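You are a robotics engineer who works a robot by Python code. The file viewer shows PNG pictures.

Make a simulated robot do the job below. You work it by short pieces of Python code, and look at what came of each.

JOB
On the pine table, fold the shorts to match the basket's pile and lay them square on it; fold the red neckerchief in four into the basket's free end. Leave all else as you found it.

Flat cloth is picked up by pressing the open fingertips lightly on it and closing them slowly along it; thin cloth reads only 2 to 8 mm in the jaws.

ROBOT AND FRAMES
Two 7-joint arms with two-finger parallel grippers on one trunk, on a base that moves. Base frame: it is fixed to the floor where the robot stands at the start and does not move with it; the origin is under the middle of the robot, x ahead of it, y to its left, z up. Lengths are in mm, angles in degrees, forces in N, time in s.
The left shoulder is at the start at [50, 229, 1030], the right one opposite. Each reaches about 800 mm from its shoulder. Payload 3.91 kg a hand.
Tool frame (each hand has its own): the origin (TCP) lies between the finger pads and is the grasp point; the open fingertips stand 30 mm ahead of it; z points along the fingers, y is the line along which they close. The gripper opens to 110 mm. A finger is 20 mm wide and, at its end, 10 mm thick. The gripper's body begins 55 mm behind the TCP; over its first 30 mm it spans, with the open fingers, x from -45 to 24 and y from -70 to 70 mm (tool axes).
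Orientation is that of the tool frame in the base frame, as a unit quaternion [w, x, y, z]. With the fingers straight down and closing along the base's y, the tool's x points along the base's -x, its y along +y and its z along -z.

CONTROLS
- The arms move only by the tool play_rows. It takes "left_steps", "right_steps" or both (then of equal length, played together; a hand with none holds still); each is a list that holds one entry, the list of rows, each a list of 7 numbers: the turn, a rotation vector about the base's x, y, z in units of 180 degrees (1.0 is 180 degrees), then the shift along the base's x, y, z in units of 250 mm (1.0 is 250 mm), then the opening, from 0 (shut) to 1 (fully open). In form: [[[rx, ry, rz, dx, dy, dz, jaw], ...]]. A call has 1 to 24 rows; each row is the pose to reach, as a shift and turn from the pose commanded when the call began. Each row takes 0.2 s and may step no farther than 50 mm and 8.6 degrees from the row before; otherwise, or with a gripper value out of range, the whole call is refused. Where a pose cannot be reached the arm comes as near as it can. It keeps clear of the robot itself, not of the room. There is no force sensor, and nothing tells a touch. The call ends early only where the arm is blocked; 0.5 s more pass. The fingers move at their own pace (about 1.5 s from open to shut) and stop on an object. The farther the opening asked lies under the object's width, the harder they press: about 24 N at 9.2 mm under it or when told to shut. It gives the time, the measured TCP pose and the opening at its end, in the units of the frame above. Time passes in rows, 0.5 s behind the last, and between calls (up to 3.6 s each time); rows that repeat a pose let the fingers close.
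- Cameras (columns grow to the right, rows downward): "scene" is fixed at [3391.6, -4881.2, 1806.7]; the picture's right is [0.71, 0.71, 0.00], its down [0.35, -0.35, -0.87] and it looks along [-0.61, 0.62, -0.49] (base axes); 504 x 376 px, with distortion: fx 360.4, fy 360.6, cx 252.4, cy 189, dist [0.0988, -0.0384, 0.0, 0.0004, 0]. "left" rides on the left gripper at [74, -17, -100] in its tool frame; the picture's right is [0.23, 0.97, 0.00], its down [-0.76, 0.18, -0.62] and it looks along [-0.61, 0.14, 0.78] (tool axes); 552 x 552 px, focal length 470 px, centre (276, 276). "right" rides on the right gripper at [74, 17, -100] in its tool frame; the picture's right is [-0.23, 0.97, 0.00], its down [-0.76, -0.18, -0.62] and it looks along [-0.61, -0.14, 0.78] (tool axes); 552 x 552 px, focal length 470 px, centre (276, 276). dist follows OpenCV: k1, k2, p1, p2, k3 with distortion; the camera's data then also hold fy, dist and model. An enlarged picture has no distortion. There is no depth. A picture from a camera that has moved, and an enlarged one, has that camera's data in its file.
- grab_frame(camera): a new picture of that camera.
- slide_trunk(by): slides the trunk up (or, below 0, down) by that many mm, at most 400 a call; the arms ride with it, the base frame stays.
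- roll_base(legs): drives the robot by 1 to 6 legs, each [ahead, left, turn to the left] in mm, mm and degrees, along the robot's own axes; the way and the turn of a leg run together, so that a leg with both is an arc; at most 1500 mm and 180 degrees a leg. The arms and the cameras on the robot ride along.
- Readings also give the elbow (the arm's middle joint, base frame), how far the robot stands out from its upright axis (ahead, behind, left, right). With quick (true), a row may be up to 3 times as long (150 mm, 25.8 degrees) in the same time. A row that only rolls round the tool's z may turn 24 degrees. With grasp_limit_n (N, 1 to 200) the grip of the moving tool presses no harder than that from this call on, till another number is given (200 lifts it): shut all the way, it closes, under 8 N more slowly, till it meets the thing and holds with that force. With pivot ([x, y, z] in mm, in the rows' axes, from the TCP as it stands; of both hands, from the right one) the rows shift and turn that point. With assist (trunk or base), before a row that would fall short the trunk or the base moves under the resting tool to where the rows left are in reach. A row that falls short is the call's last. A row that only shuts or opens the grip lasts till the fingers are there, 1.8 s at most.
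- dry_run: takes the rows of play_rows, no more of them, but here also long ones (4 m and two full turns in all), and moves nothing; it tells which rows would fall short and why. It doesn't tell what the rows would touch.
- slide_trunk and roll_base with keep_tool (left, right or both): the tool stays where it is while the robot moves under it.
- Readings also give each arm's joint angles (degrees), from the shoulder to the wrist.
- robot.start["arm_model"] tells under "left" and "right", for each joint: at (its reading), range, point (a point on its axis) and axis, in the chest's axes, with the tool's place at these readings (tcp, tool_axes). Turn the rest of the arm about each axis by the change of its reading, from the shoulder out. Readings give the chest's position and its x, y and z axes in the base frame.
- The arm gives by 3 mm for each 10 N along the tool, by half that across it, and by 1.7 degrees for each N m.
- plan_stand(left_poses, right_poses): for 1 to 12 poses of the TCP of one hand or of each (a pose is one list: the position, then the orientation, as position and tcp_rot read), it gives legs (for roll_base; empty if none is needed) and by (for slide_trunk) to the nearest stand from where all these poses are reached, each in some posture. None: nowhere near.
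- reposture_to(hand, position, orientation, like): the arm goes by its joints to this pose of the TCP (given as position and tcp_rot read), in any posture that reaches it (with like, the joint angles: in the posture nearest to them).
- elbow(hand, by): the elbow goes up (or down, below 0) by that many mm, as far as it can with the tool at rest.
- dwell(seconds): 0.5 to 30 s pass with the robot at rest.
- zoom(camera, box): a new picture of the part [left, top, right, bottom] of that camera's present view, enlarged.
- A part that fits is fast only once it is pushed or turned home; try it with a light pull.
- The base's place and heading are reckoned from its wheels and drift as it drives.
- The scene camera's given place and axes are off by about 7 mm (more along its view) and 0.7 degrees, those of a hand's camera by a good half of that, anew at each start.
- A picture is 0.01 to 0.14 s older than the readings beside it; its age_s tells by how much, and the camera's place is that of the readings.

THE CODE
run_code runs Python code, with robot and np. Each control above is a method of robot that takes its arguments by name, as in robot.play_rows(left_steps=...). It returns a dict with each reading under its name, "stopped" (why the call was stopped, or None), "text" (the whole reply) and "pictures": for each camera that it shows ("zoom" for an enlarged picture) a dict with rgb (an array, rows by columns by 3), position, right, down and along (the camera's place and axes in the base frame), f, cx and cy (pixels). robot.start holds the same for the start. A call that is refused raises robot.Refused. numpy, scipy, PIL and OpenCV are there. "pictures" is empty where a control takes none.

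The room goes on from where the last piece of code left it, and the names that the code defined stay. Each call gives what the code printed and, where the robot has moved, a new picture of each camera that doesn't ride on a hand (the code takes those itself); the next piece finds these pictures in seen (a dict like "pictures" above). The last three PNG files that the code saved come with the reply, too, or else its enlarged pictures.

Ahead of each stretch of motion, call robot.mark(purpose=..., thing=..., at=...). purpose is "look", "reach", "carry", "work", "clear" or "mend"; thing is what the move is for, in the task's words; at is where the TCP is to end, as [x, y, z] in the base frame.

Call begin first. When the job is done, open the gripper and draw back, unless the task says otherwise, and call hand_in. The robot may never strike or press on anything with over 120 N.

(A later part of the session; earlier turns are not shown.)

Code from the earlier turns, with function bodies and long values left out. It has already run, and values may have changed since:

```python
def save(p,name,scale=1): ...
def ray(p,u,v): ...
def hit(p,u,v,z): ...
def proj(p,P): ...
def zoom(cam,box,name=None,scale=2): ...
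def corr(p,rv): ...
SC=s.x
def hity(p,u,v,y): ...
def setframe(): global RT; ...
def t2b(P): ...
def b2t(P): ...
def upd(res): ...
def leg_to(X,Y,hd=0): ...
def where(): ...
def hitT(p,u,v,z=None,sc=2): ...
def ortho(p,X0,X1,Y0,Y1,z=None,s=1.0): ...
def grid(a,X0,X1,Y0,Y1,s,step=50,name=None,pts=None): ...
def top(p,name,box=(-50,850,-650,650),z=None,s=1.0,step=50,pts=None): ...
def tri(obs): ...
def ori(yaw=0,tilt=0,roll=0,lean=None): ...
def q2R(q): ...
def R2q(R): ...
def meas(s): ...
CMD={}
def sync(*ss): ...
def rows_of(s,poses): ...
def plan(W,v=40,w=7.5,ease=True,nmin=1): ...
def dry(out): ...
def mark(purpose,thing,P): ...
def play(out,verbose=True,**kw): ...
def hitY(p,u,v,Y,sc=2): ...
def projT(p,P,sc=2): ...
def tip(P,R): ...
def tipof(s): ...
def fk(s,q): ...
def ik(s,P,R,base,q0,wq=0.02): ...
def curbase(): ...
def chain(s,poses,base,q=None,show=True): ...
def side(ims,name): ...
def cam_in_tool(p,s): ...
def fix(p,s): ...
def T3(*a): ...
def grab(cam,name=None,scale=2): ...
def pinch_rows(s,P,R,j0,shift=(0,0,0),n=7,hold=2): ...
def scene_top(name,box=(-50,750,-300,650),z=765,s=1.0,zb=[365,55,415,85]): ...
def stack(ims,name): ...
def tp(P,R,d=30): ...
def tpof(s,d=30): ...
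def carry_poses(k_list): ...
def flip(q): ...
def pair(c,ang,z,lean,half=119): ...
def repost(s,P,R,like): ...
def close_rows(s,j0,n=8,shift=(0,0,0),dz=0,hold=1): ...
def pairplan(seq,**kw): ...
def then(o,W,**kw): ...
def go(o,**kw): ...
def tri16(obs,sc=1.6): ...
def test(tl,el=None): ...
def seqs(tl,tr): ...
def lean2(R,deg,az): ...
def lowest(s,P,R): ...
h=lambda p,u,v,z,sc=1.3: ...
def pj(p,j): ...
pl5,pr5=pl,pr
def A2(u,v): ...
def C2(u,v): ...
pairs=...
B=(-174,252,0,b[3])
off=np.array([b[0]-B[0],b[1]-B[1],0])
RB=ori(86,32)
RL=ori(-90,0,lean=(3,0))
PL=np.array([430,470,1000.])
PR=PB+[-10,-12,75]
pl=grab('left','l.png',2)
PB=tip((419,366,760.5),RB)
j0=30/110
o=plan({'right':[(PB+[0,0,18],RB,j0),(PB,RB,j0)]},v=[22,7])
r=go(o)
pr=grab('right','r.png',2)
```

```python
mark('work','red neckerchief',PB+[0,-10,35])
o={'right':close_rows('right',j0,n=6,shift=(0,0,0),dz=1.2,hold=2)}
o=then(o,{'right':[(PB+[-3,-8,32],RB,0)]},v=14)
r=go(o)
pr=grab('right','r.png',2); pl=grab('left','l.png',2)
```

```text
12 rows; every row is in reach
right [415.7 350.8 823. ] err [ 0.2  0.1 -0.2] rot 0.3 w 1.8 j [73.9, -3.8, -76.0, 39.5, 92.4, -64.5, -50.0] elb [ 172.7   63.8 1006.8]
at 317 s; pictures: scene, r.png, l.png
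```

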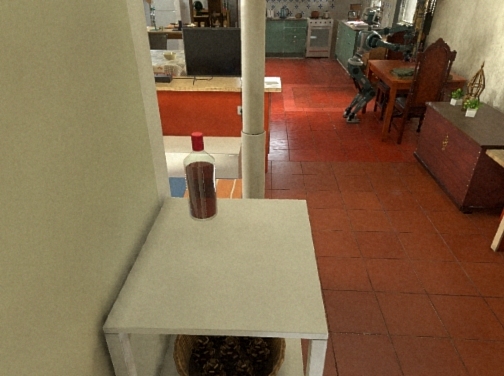

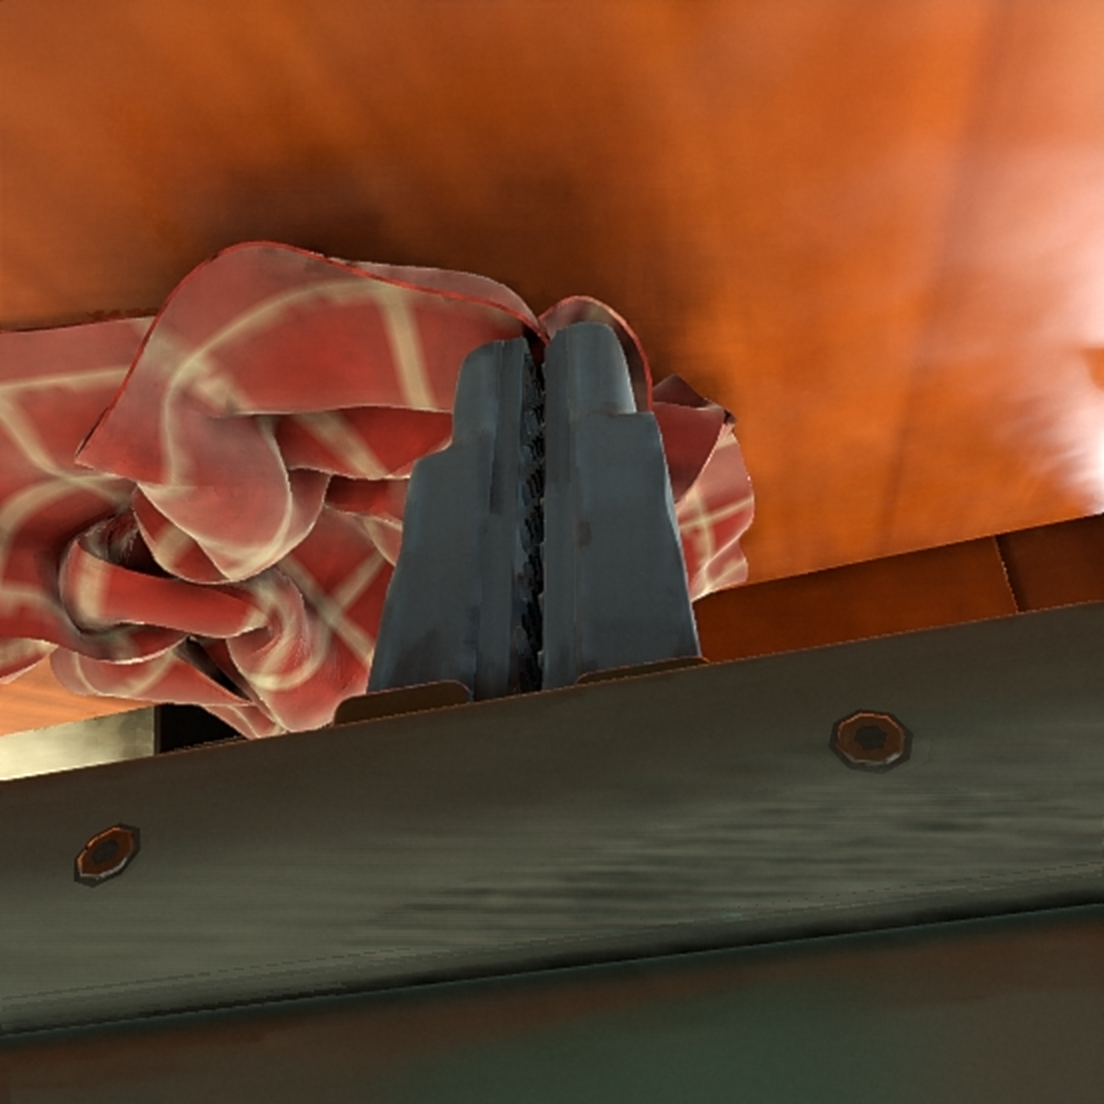

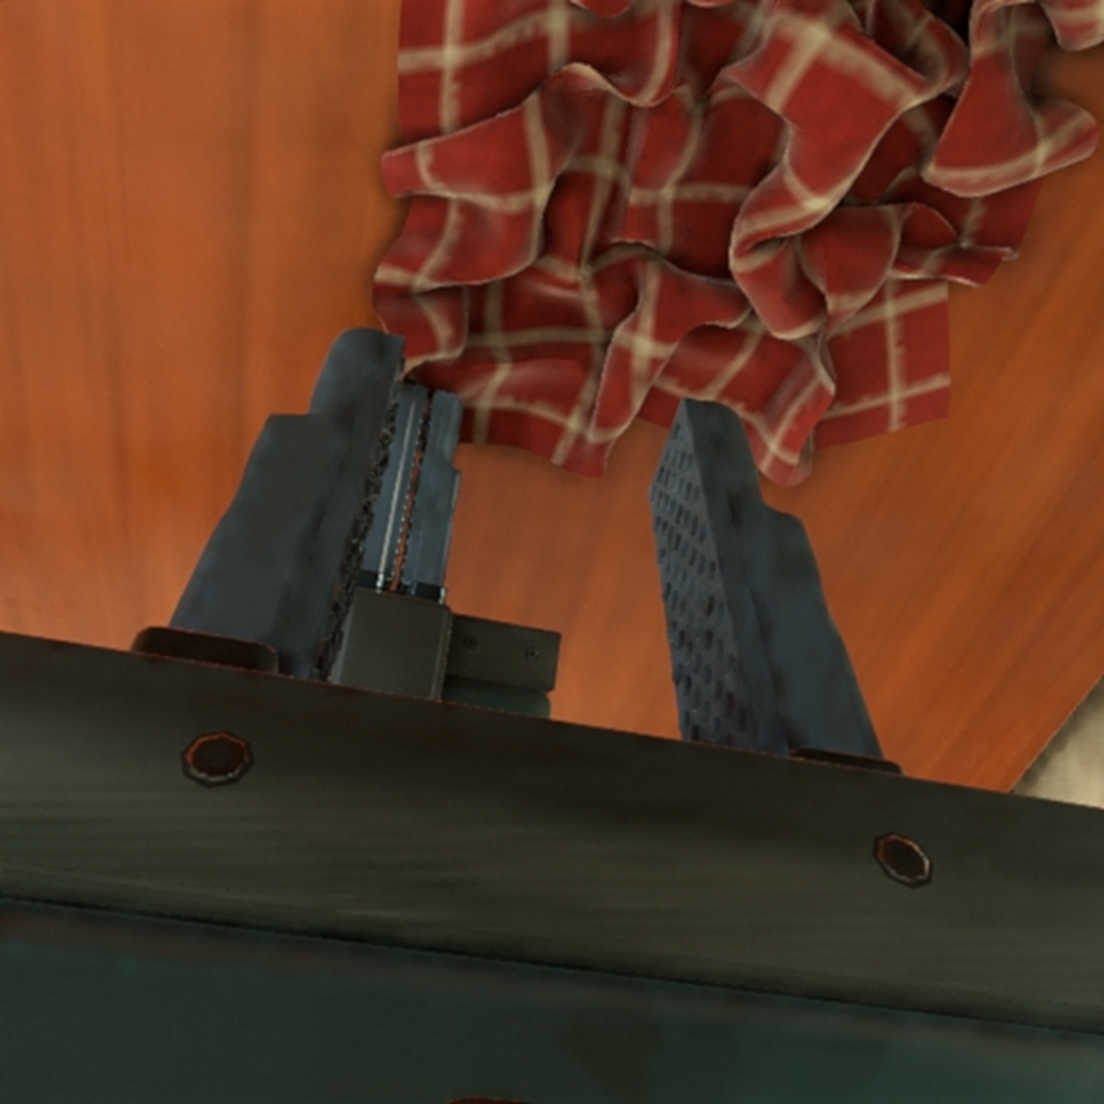

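```python
R2=ori(86,24); P2=tp((372,85,800),R2)
mark('work','red neckerchief',P2)
o=plan({'right':[(P2,R2,0)]},v=28)
r=go(o)
pr=grab('right','r.png',2); pl=grab('left','l.png',2)
z=zoom('scene',[385,45,435,82],'z.png',2)
```

```text
12 rows; every row is in reach
right [371.7  73.7 827.5] err [0.6 0.8 0.1] rot 0.1 w 1.8 j [72.5, 40.7, -77.9, 77.9, 96.1, -72.9, -53.3] elb [ 113.1 -163.6 1018. ]
at 320 s; pictures: scene, r.png, l.png, z.png
```

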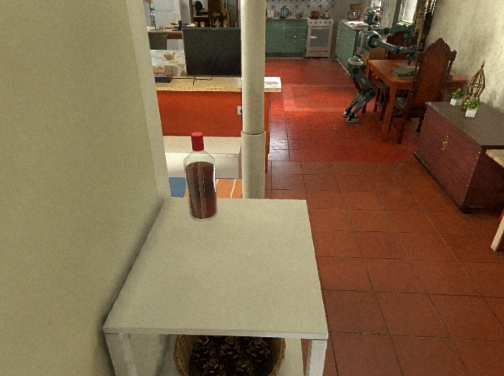

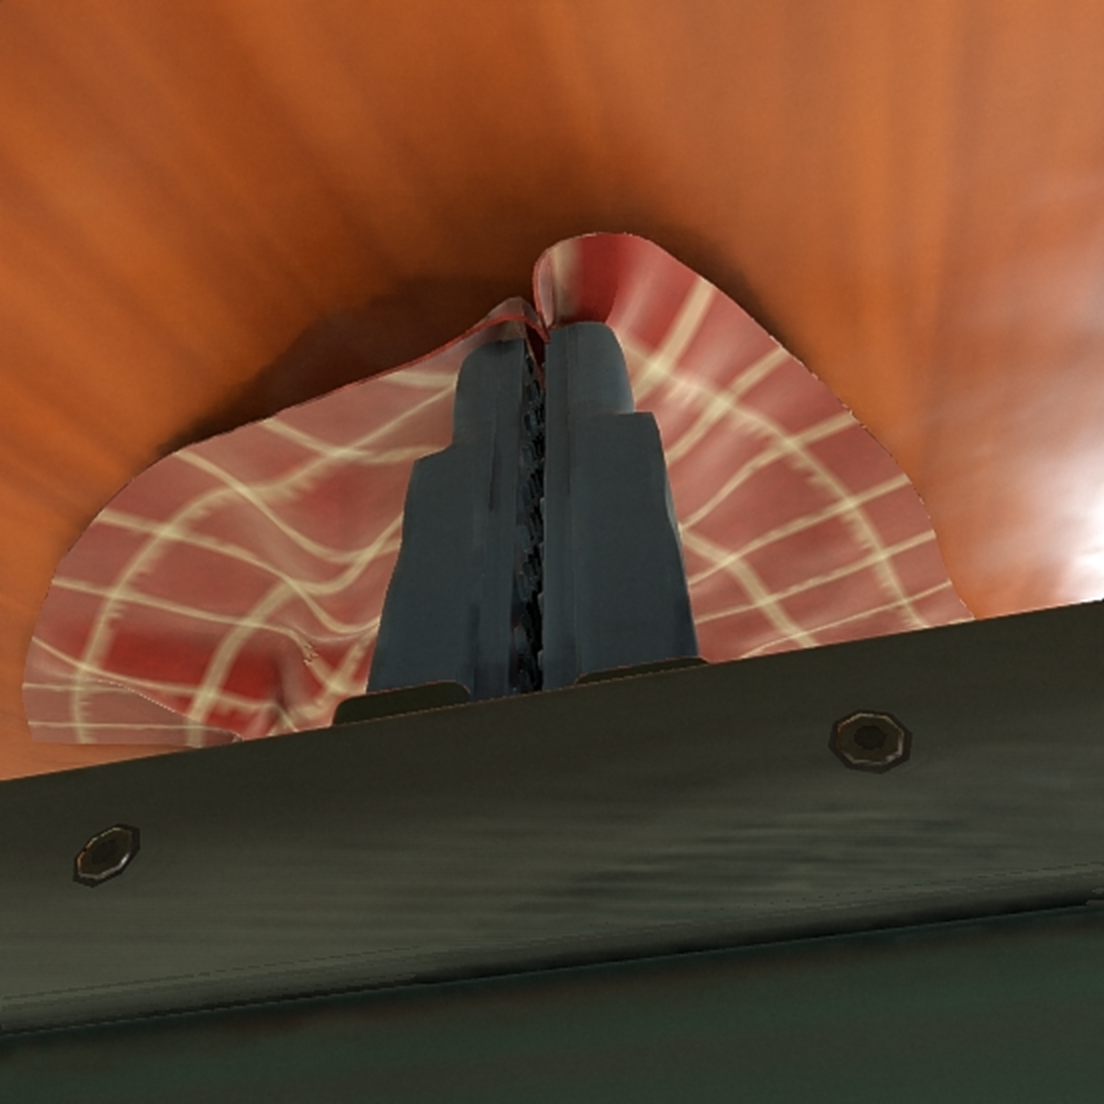

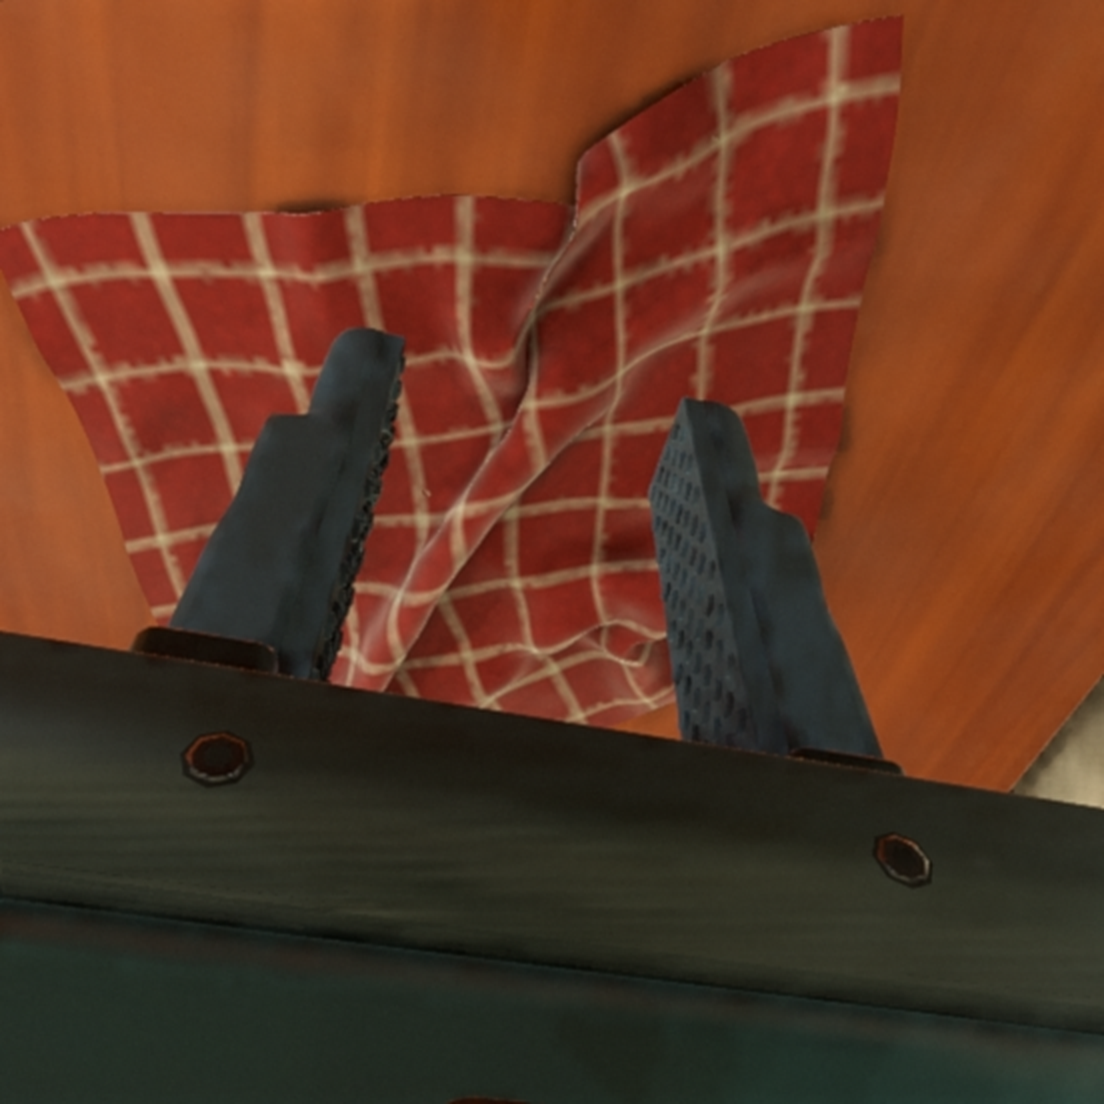

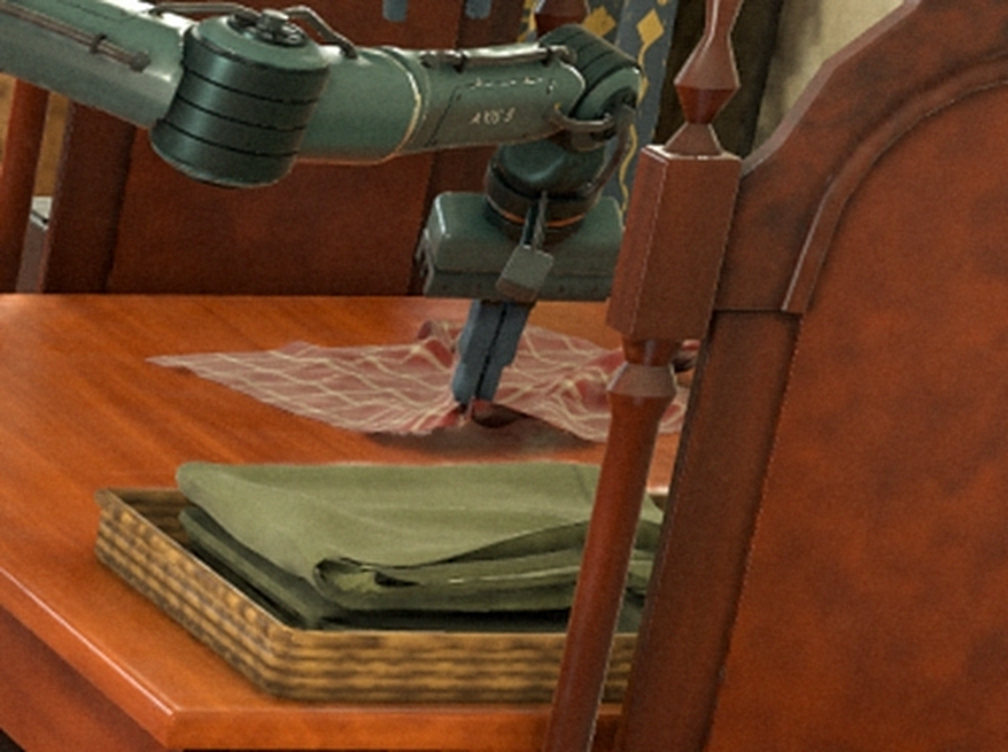

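```python
pl7,pr7=pl,pr
top(pl,'tl.png',box=(150,750,0,600),z=764,s=1.8,step=50)
top(pr,'tr.png',box=(150,750,0,600),z=764,s=1.8,step=50)
for n,(u,v) in dict(A01=(25,225),A10=(15,295),A11=(55,275),A12=(158,270),A21=(100,378),A31=(143,462),A41=(166,542),D=(903,16),D11=(836,97),D21=(825,213),D31=(805,307),D41=(793,400),D51=(785,475)).items(): print(n,hitT(pl,u,v,763.5))
print('A scene',hitT(corr(z,SC),147,360,763))
```

```text
A01 [271.9 387.  763.5]
A10 [265.3 359.  763.5]
A11 [280.2 369.9 763.5]
A12 [316.6 379.4 763.5]
A21 [293.  329.4 763.5]
A31 [307.6 291.8 763.5]
A41 [315.7 249.5 763.5]
D [551.1 514.6 763.5]
D11 [539.5 487.3 763.5]
D21 [551.6 449.8 763.5]
D31 [558.5 413.9 763.5]
D41 [569.6 374.  763.5]
D51 [580.6 337.6 763.5]
A scene [256.1 341.7 763. ]
at 320 s; pictures: tl.png, tr.png
```

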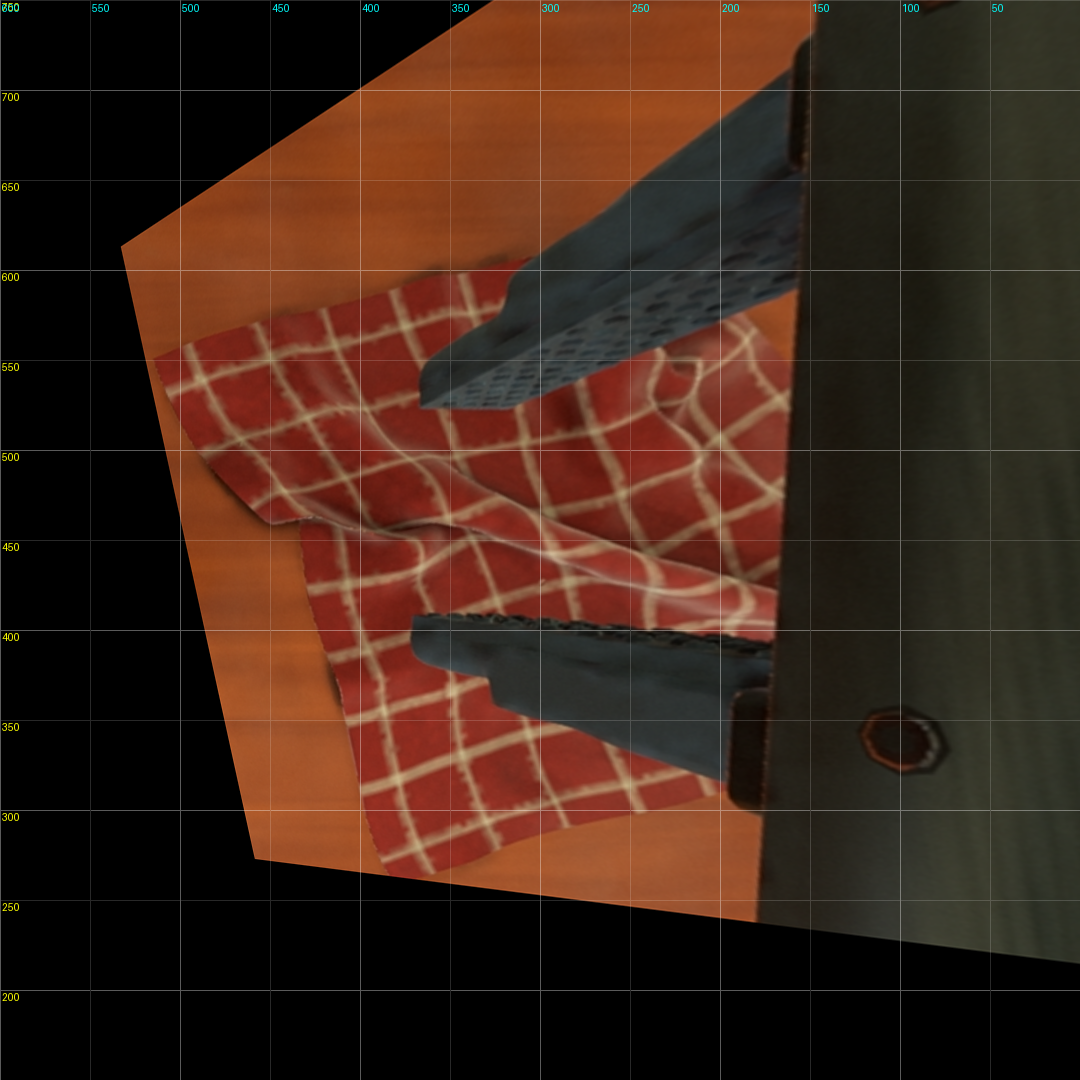

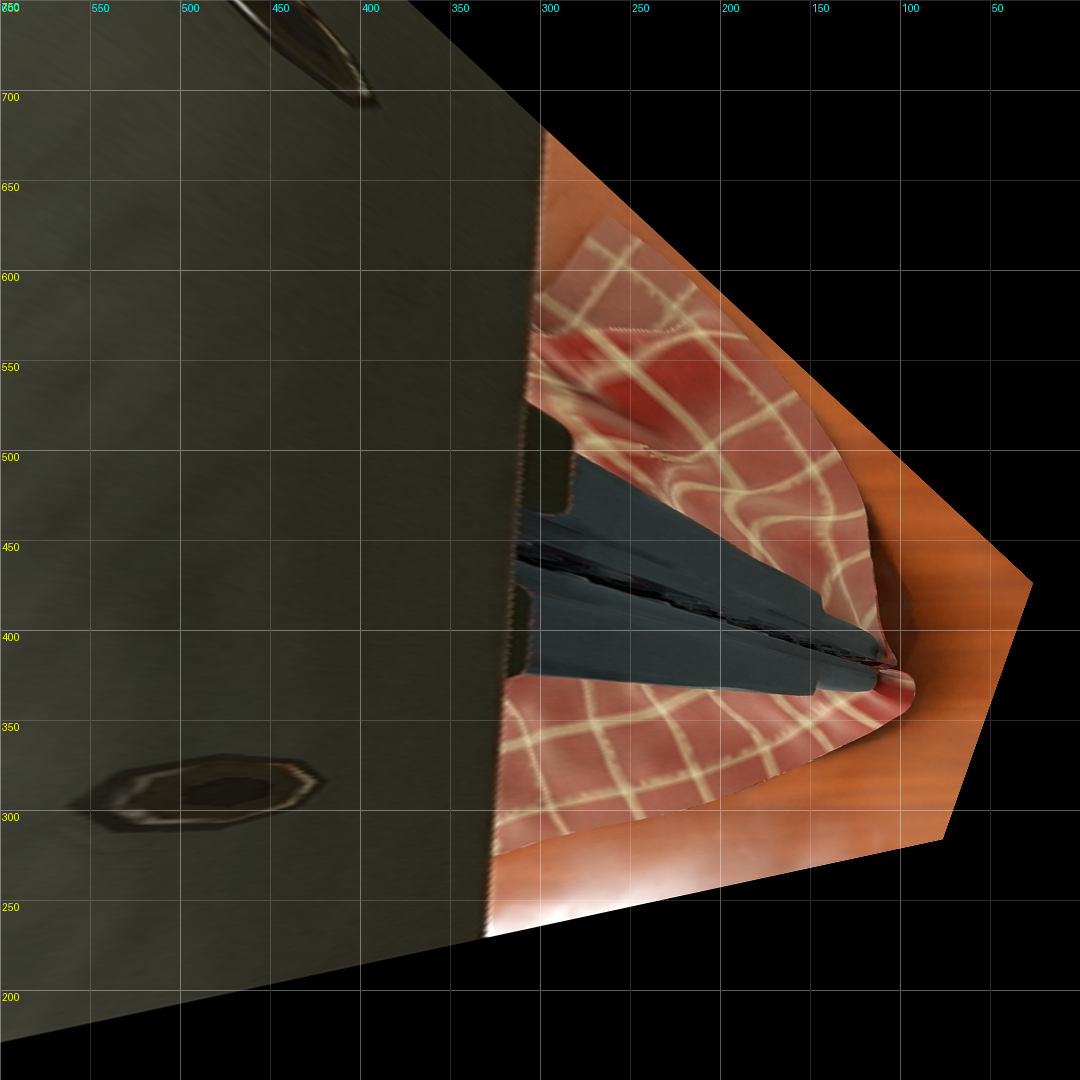

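```python
RA=ori(-73,6); PA=tip((280,380,760.5),RA)
mark('reach','red neckerchief',PA)
o=plan({'left':[(PA+[12,12,110],RA,0.35),(PA+[0,0,35],RA,j0)]},v=[40,25])
r=go(o)
pl=grab('left','l.png',2)
```

```text
9 rows; every row is in reach
left [282.4 374.  826.6] err [0.4 0.5 0.2] rot 0.2 w 31.0 j [79.4, 37.2, -89.6, 101.5, 81.3, -80.1, -8.5] elb [ 129.1  653.5 1040.9]
at 323 s; pictures: scene, l.png
```

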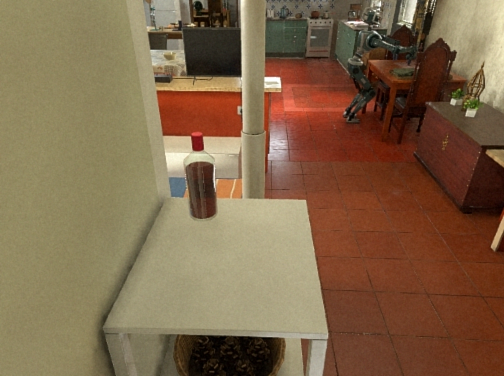

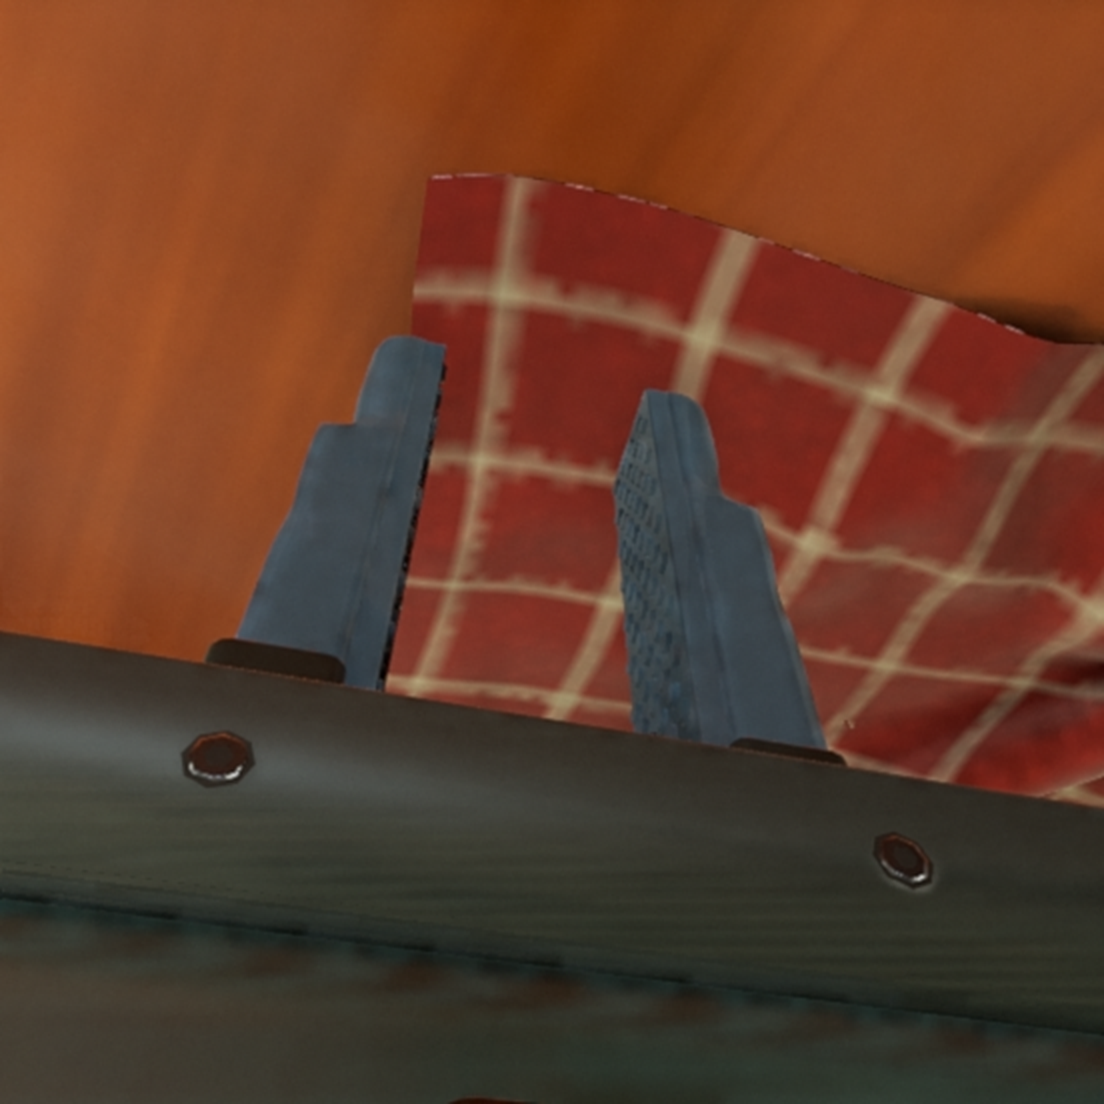

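```python
A0=hitT(pl,428,178,763.5); e1=hitT(pl,412,295,763.5); e2=hitT(pl,740,233,763.5); e3=hitT(pl,520,177,763.5); print(A0,e1,e2,e3)
v=(e1-A0)/np.linalg.norm(e1-A0); u=np.array([-v[1],v[0],0]); print(u,v,np.degrees(np.arctan2(v[1],v[0])))
u=np.array([np.cos(np.radians(17)),np.sin(np.radians(17)),0]); v=np.array([u[1],-u[0],0])
C=A0+20*u+4*v; C[2]=760.5; print(C)
PA=tip(C,RA)
o=plan({'left':[(PA+[0,0,12],RA,j0),(PA,RA,j0)]},v=[14,6])
r=go(o)
pl=grab('left','l.png',2)
```

```text
[254.6 381.1 763.5] [261.3 359.5 763.5] [306.1 400.5 763.5] [268.  389.3 763.5]
[1.  0.3 0. ] [ 0.3 -1.   0. ] -72.62657047961285
[274.9 383.1 760.5]
5 rows; every row is in reach
left [277.1 376.9 792.8] err [0.2 0.3 1.4] rot 0.2 w 28.0 j [75.7, 37.6, -91.1, 101.1, 77.8, -76.6, -8.8] elb [ 125.1  654.9 1024.1]
at 325 s; pictures: scene, l.png
```

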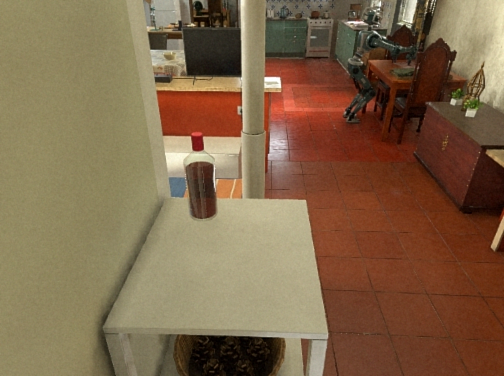

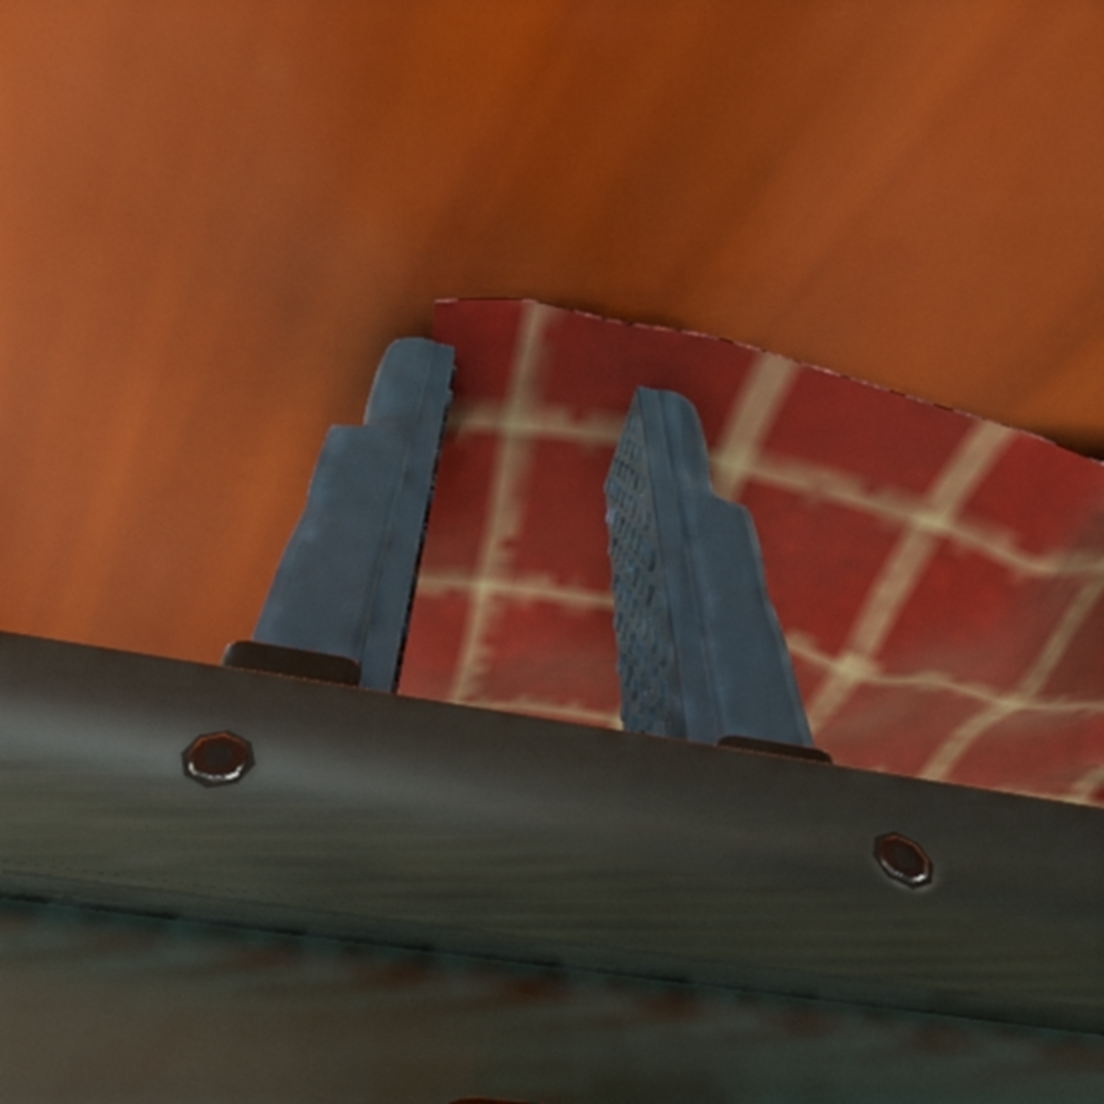

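```python
mark('work','red neckerchief',PA+[0,0,36])
P,R=CMD['left']
rows=[(P+[0,0,-1.0-0.15*k],R,j0*(1-k/6)) for k in range(1,7)]; rows+=[(P+[0,0,-1.2],R,0),(P+[0,0,-0.5],R,0)]
o=then({'left':rows},{'left':[(PA+[-2,0,38],RA,0)]},v=14)
r=go(o)
pl=grab('left','l.png',2); pr=grab('right','r.png',2)
print(tipof('left'),tipof('right'),np.linalg.norm(tipof('left')-tipof('right')))
```

```text
12 rows; every row is in reach
left [275.  376.6 830.1] err [ 0.1 -0.   0.7] rot 0.3 w 1.8 j [78.9, 38.4, -88.6, 103.5, 81.0, -81.0, -7.9] elb [ 125.6  658.4 1039.9]
[273.  383.2 799.2] [371.9  77.1 796. ] 321.73109497186044
at 333 s; pictures: scene, l.png, r.png
```

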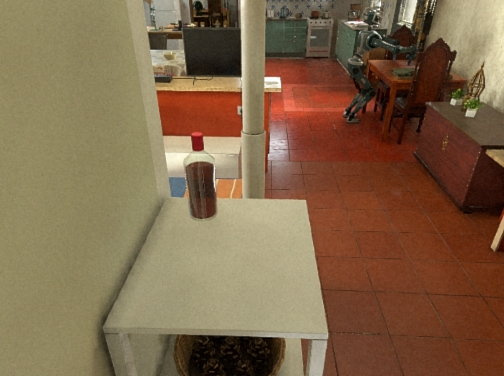

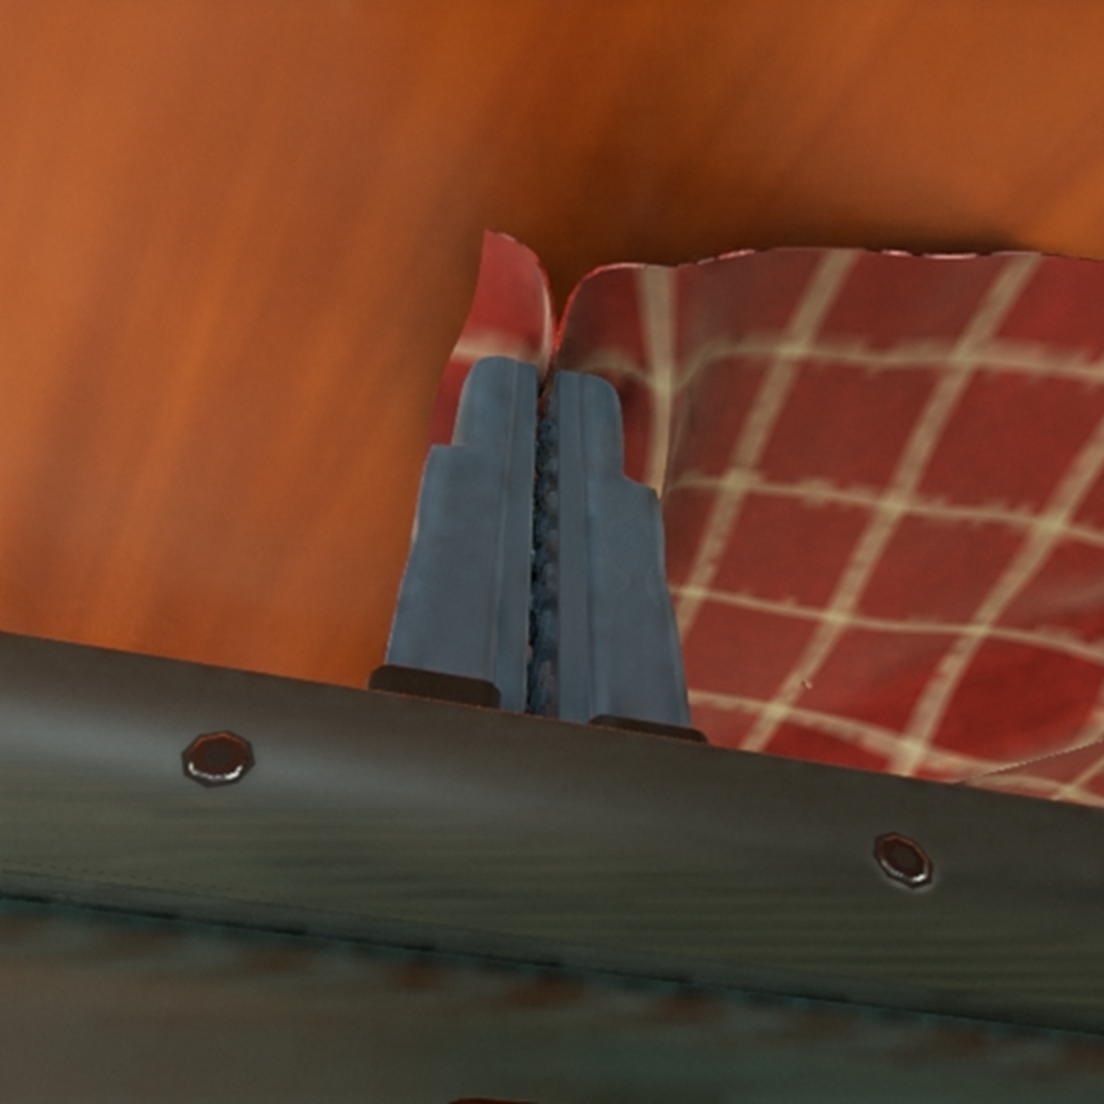

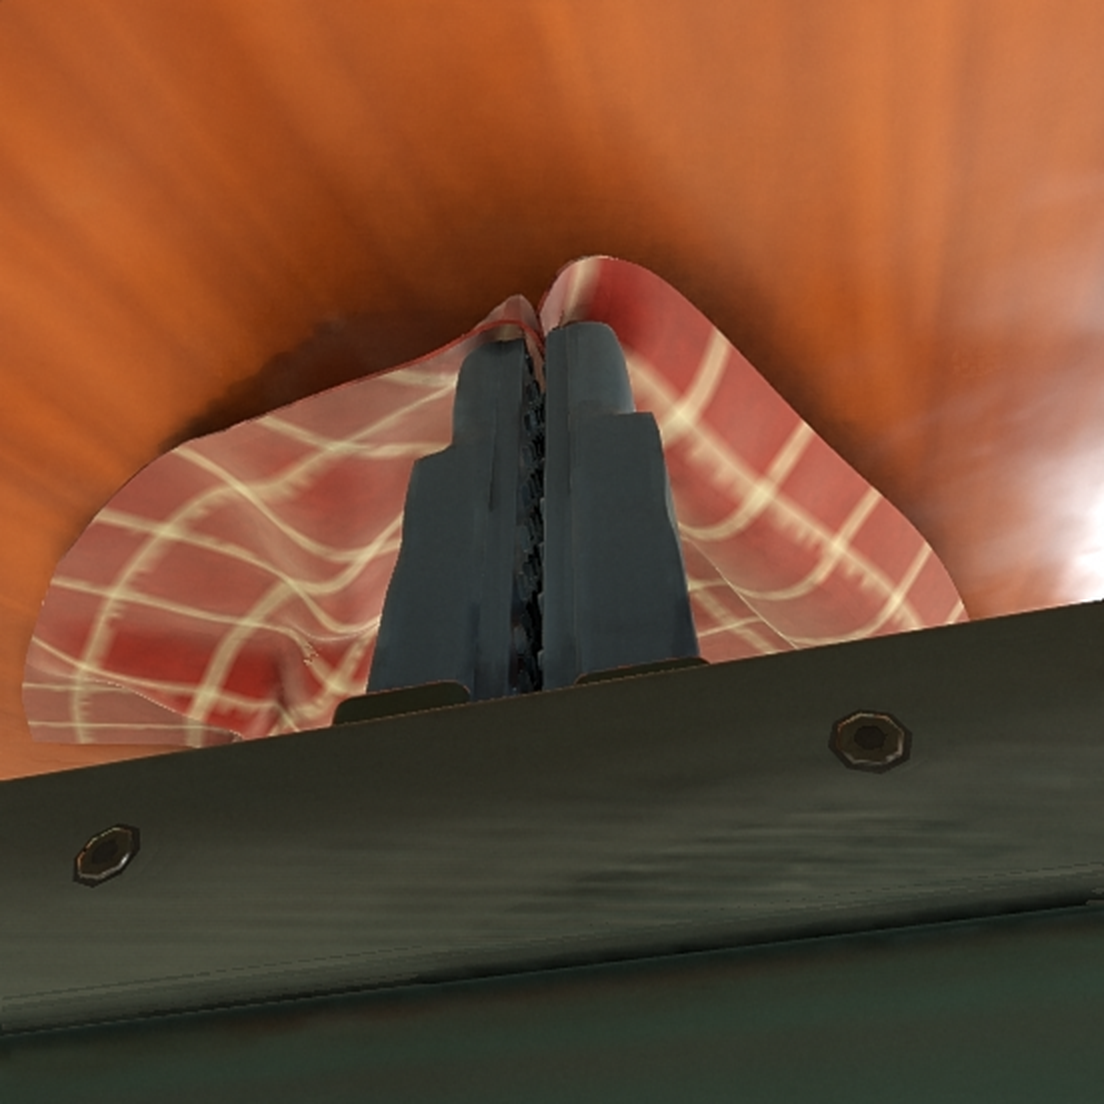

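```python
def npair(X,z,lean,cY=230,half=158,tl=6,tr=24,dX=0,j=0):
    A=ori(-90,tl,lean=(lean,0)); Bq=ori(90,tr,lean=(lean,0))
    return (tp((X+dX,cY+half,z),A),A,j),(tp((X-dX,cY-half,z),Bq),Bq,j)
seq=[npair(215,802,5),npair(135,815,5),npair(105,870,0),npair(105,930,0),npair(150,940,-5),npair(215,880,-18),npair(255,790,-30)]
b=curbase()
for i,s in enumerate(('left','right')): chain(s,[p[i] for p in seq],b)
o=pairplan(seq,v=28); d=dry(o)
```

```text
left [212.4 391.1 831.7] q [ 79.  47. -91. 121.  75. -79. -16.] err 0.0 0.0 elb [  95.5  693.5 1043.4]
left [132.4 391.1 844.7] q [ 78.  52. -91. 138.  73. -82.  -3.] err 0.0 0.0 elb [  79.4  709.2 1045. ]
left [105.  391.1 899.8] q [ 85.  52. -85. 141.  89. -87.  -1.] err 0.0 0.0 elb [  82.   710.3 1071.6]
left [105.  391.1 959.8] q [ 93.  51. -78. 140. 102. -92.  -0.] err 0.0 0.0 elb [  85.3  707.5 1102.5]
left [152.6 391.1 969.7] q [ 92.  48. -78. 127. 106. -95.  -9.] err 0.0 0.0 elb [  96.1  697.1 1101.2]
left [224.2 391.1 908.4] q [ 84.  40. -83. 102. 105. -97. -25.] err 0.0 0.0 elb [ 123.1  665.  1066.7]
left [269.9 391.1 815.8] q [ 76.  30. -87.  76. 105. -99. -41.] err 0.0 0.0 elb [ 146.6  614.2 1020.7]
right [212.6  59.8 829.3] q [ 66.  65. -80. 121.  86. -63. -39.] err 0.0 0.0 elb [  11.2 -251.7 1031.4]
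right [132.6  59.8 842.3] q [ 64.  75. -80. 138.  82. -61. -31.] err 0.0 0.0 elb [ -36.4 -273.6 1048.7]
right [105.   59.8 897.4] q [ 71.  78. -75. 142.  96. -70. -28.] err 0.0 0.0 elb [ -45.2 -277.9 1066.2]
right [105.   59.8 957.4] q [ 80.  77. -68. 142. 108. -78. -25.] err 0.0 0.0 elb [ -38.4 -276.7 1079.7]
right [152.4  59.8 967.3] q [ 81.  69. -69. 129. 112. -84. -28.] err 0.0 0.0 elb [   3.5 -260.9 1075. ]
right [223.5  59.8 906.1] q [ 76.  56. -75. 104. 112. -88. -38.] err 0.0 0.0 elb [  60.  -224.  1045.8]
right [268.7  59.8 813.7] q [ 69.  42. -79.  78. 112. -93. -50.] err 0.0 0.0 elb [ 101.5 -173.2 1004.5]
23 rows; every row is in reach
at 333 s; pictures: scene
```

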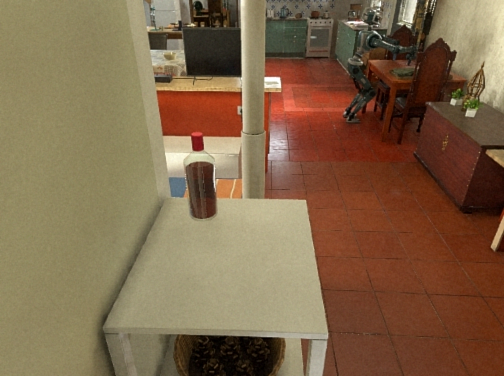

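```python
seq=[npair(215,802,5,half=157,dX=-12),npair(135,815,5),npair(108,870,0),npair(108,925,2)]
mark('work','red neckerchief',seq[-1][0][0])
o=pairplan(seq,v=[26,26,24,20]); r=go(o)
pl=grab('left','l.png',2); pr=grab('right','r.png',2)
z=zoom('scene',[370,42,430,87],'z.png',2)
```

```text
16 rows; every row is in reach
left [106.6 390.8 954.6] err [-0.3 -0.3 -0.2] rot 0.2 w 1.8 j [92.6, 50.6, -78.3, 140.9, 99.7, -91.1, 1.0] elb [  86.6  708.7 1102. ]
right [105.4  61.  952.2] err [-1.7  1.2 -0.2] rot 0.1 w 1.8 j [76.4, 78.4, -65.7, 143.3, 105.8, -76.0, -25.8] elb [ -44.7 -276.6 1077. ]
at 337 s; pictures: scene, l.png, r.png, z.png
```

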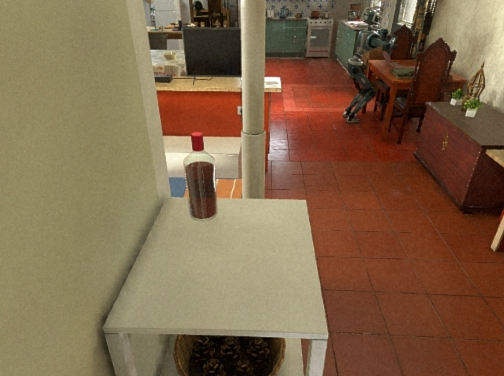

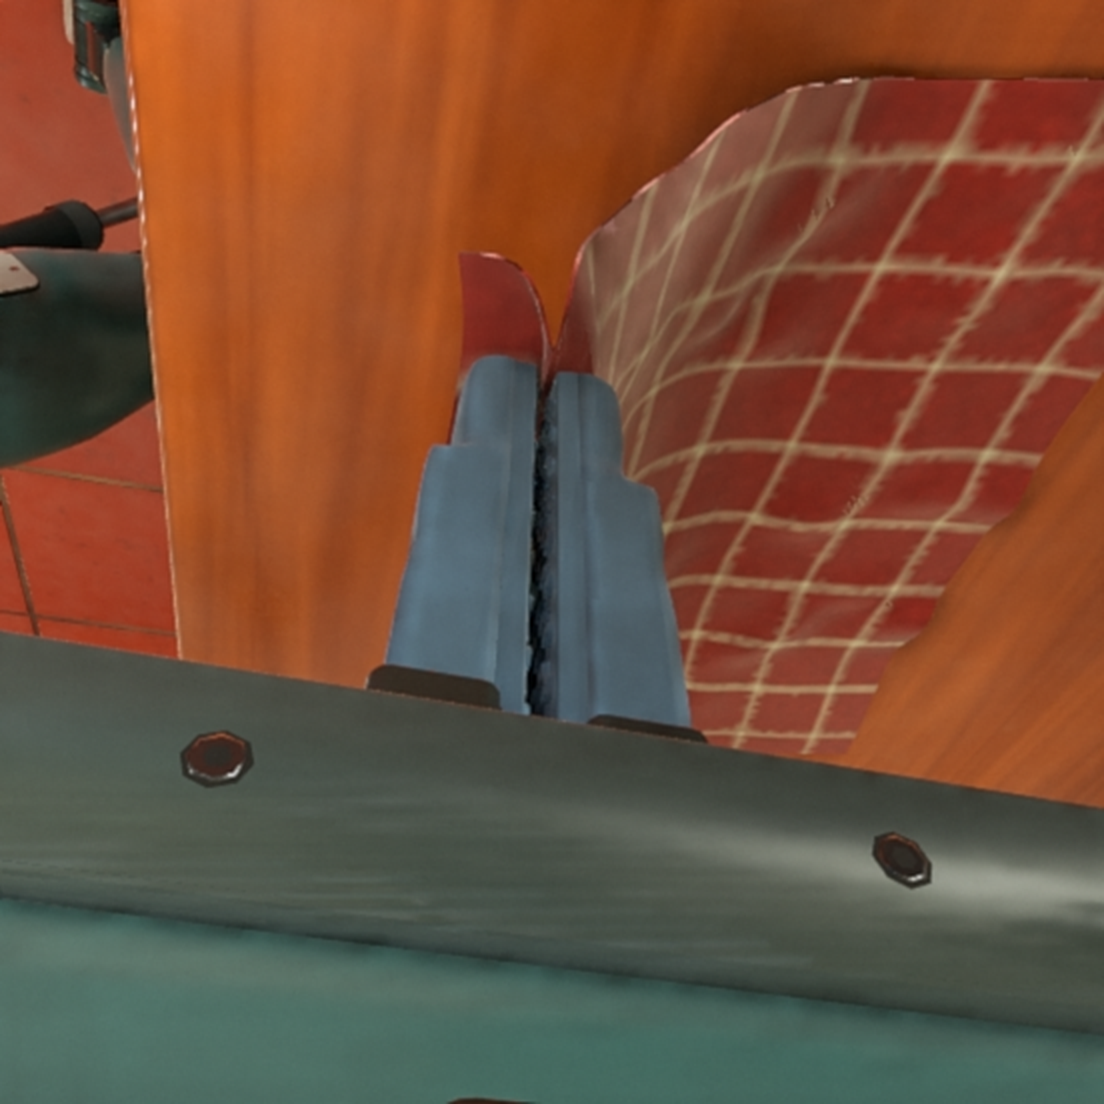

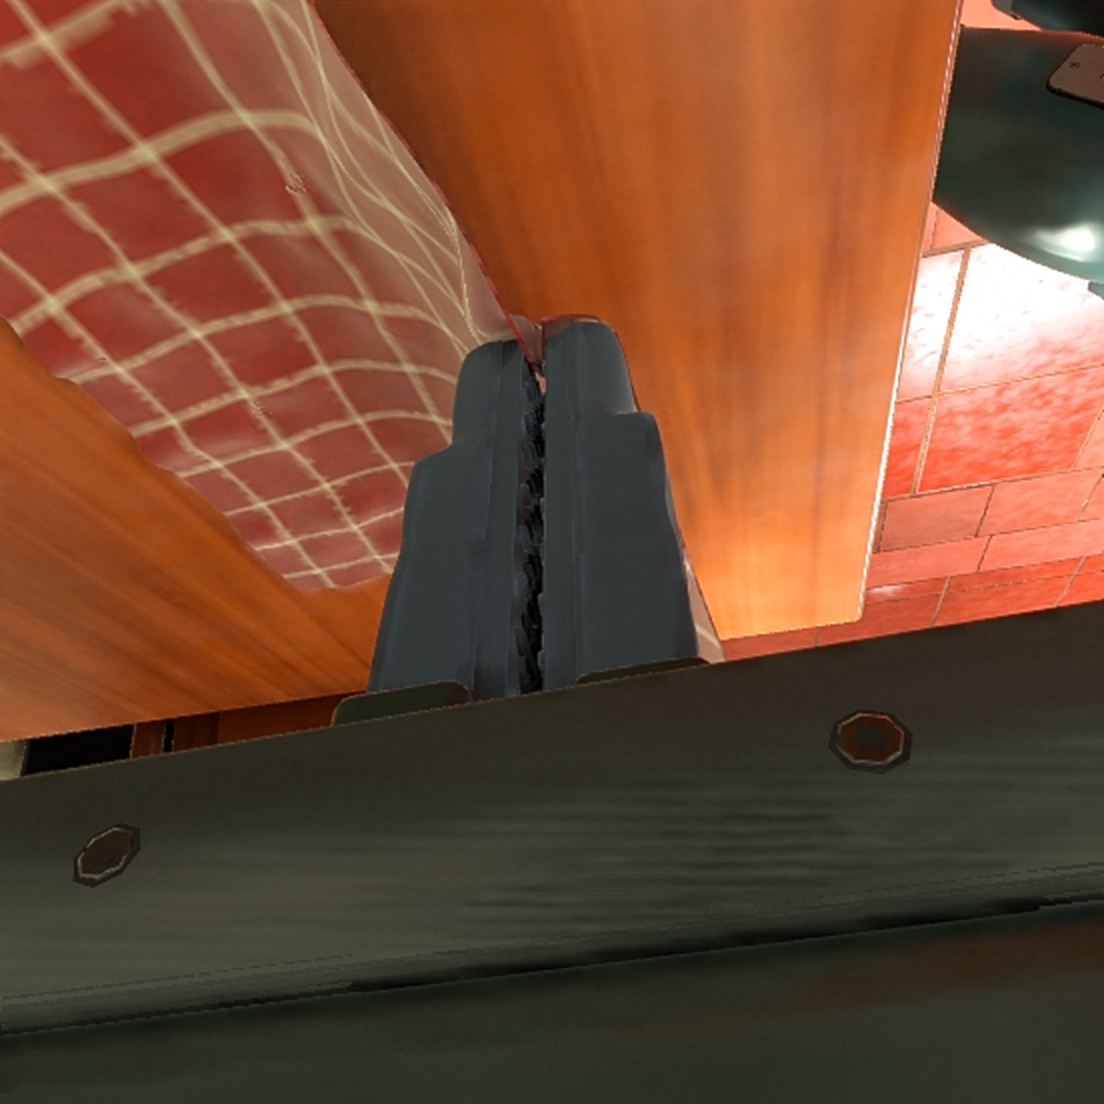

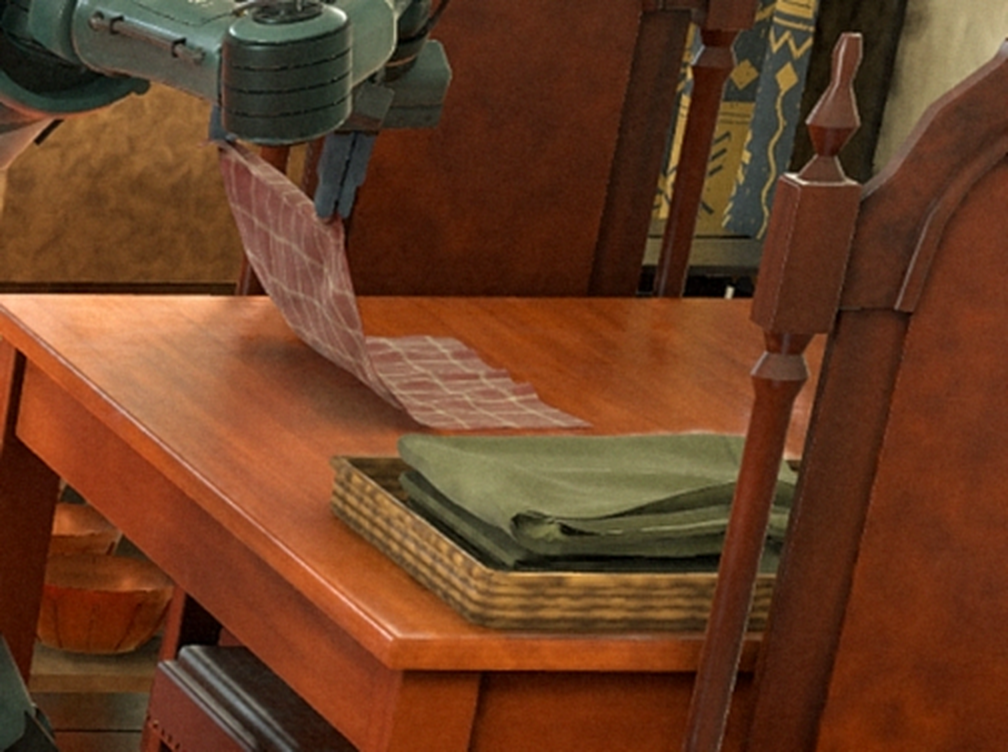

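```python
pl8,pr8=pl,pr
top(pl,'tl.png',box=(50,400,0,460),z=763.5,s=2.3,step=25)
top(pr,'tr.png',box=(50,400,0,460),z=763.5,s=2.3,step=25)
zs=corr(z,SC); print(hitT(zs,590,427,763.5),hitT(zs,455,337,763.5))
```

```text
[332.6  37.6 763.5] [338.7 390.8 763.5]
at 337 s; pictures: tl.png, tr.png
```

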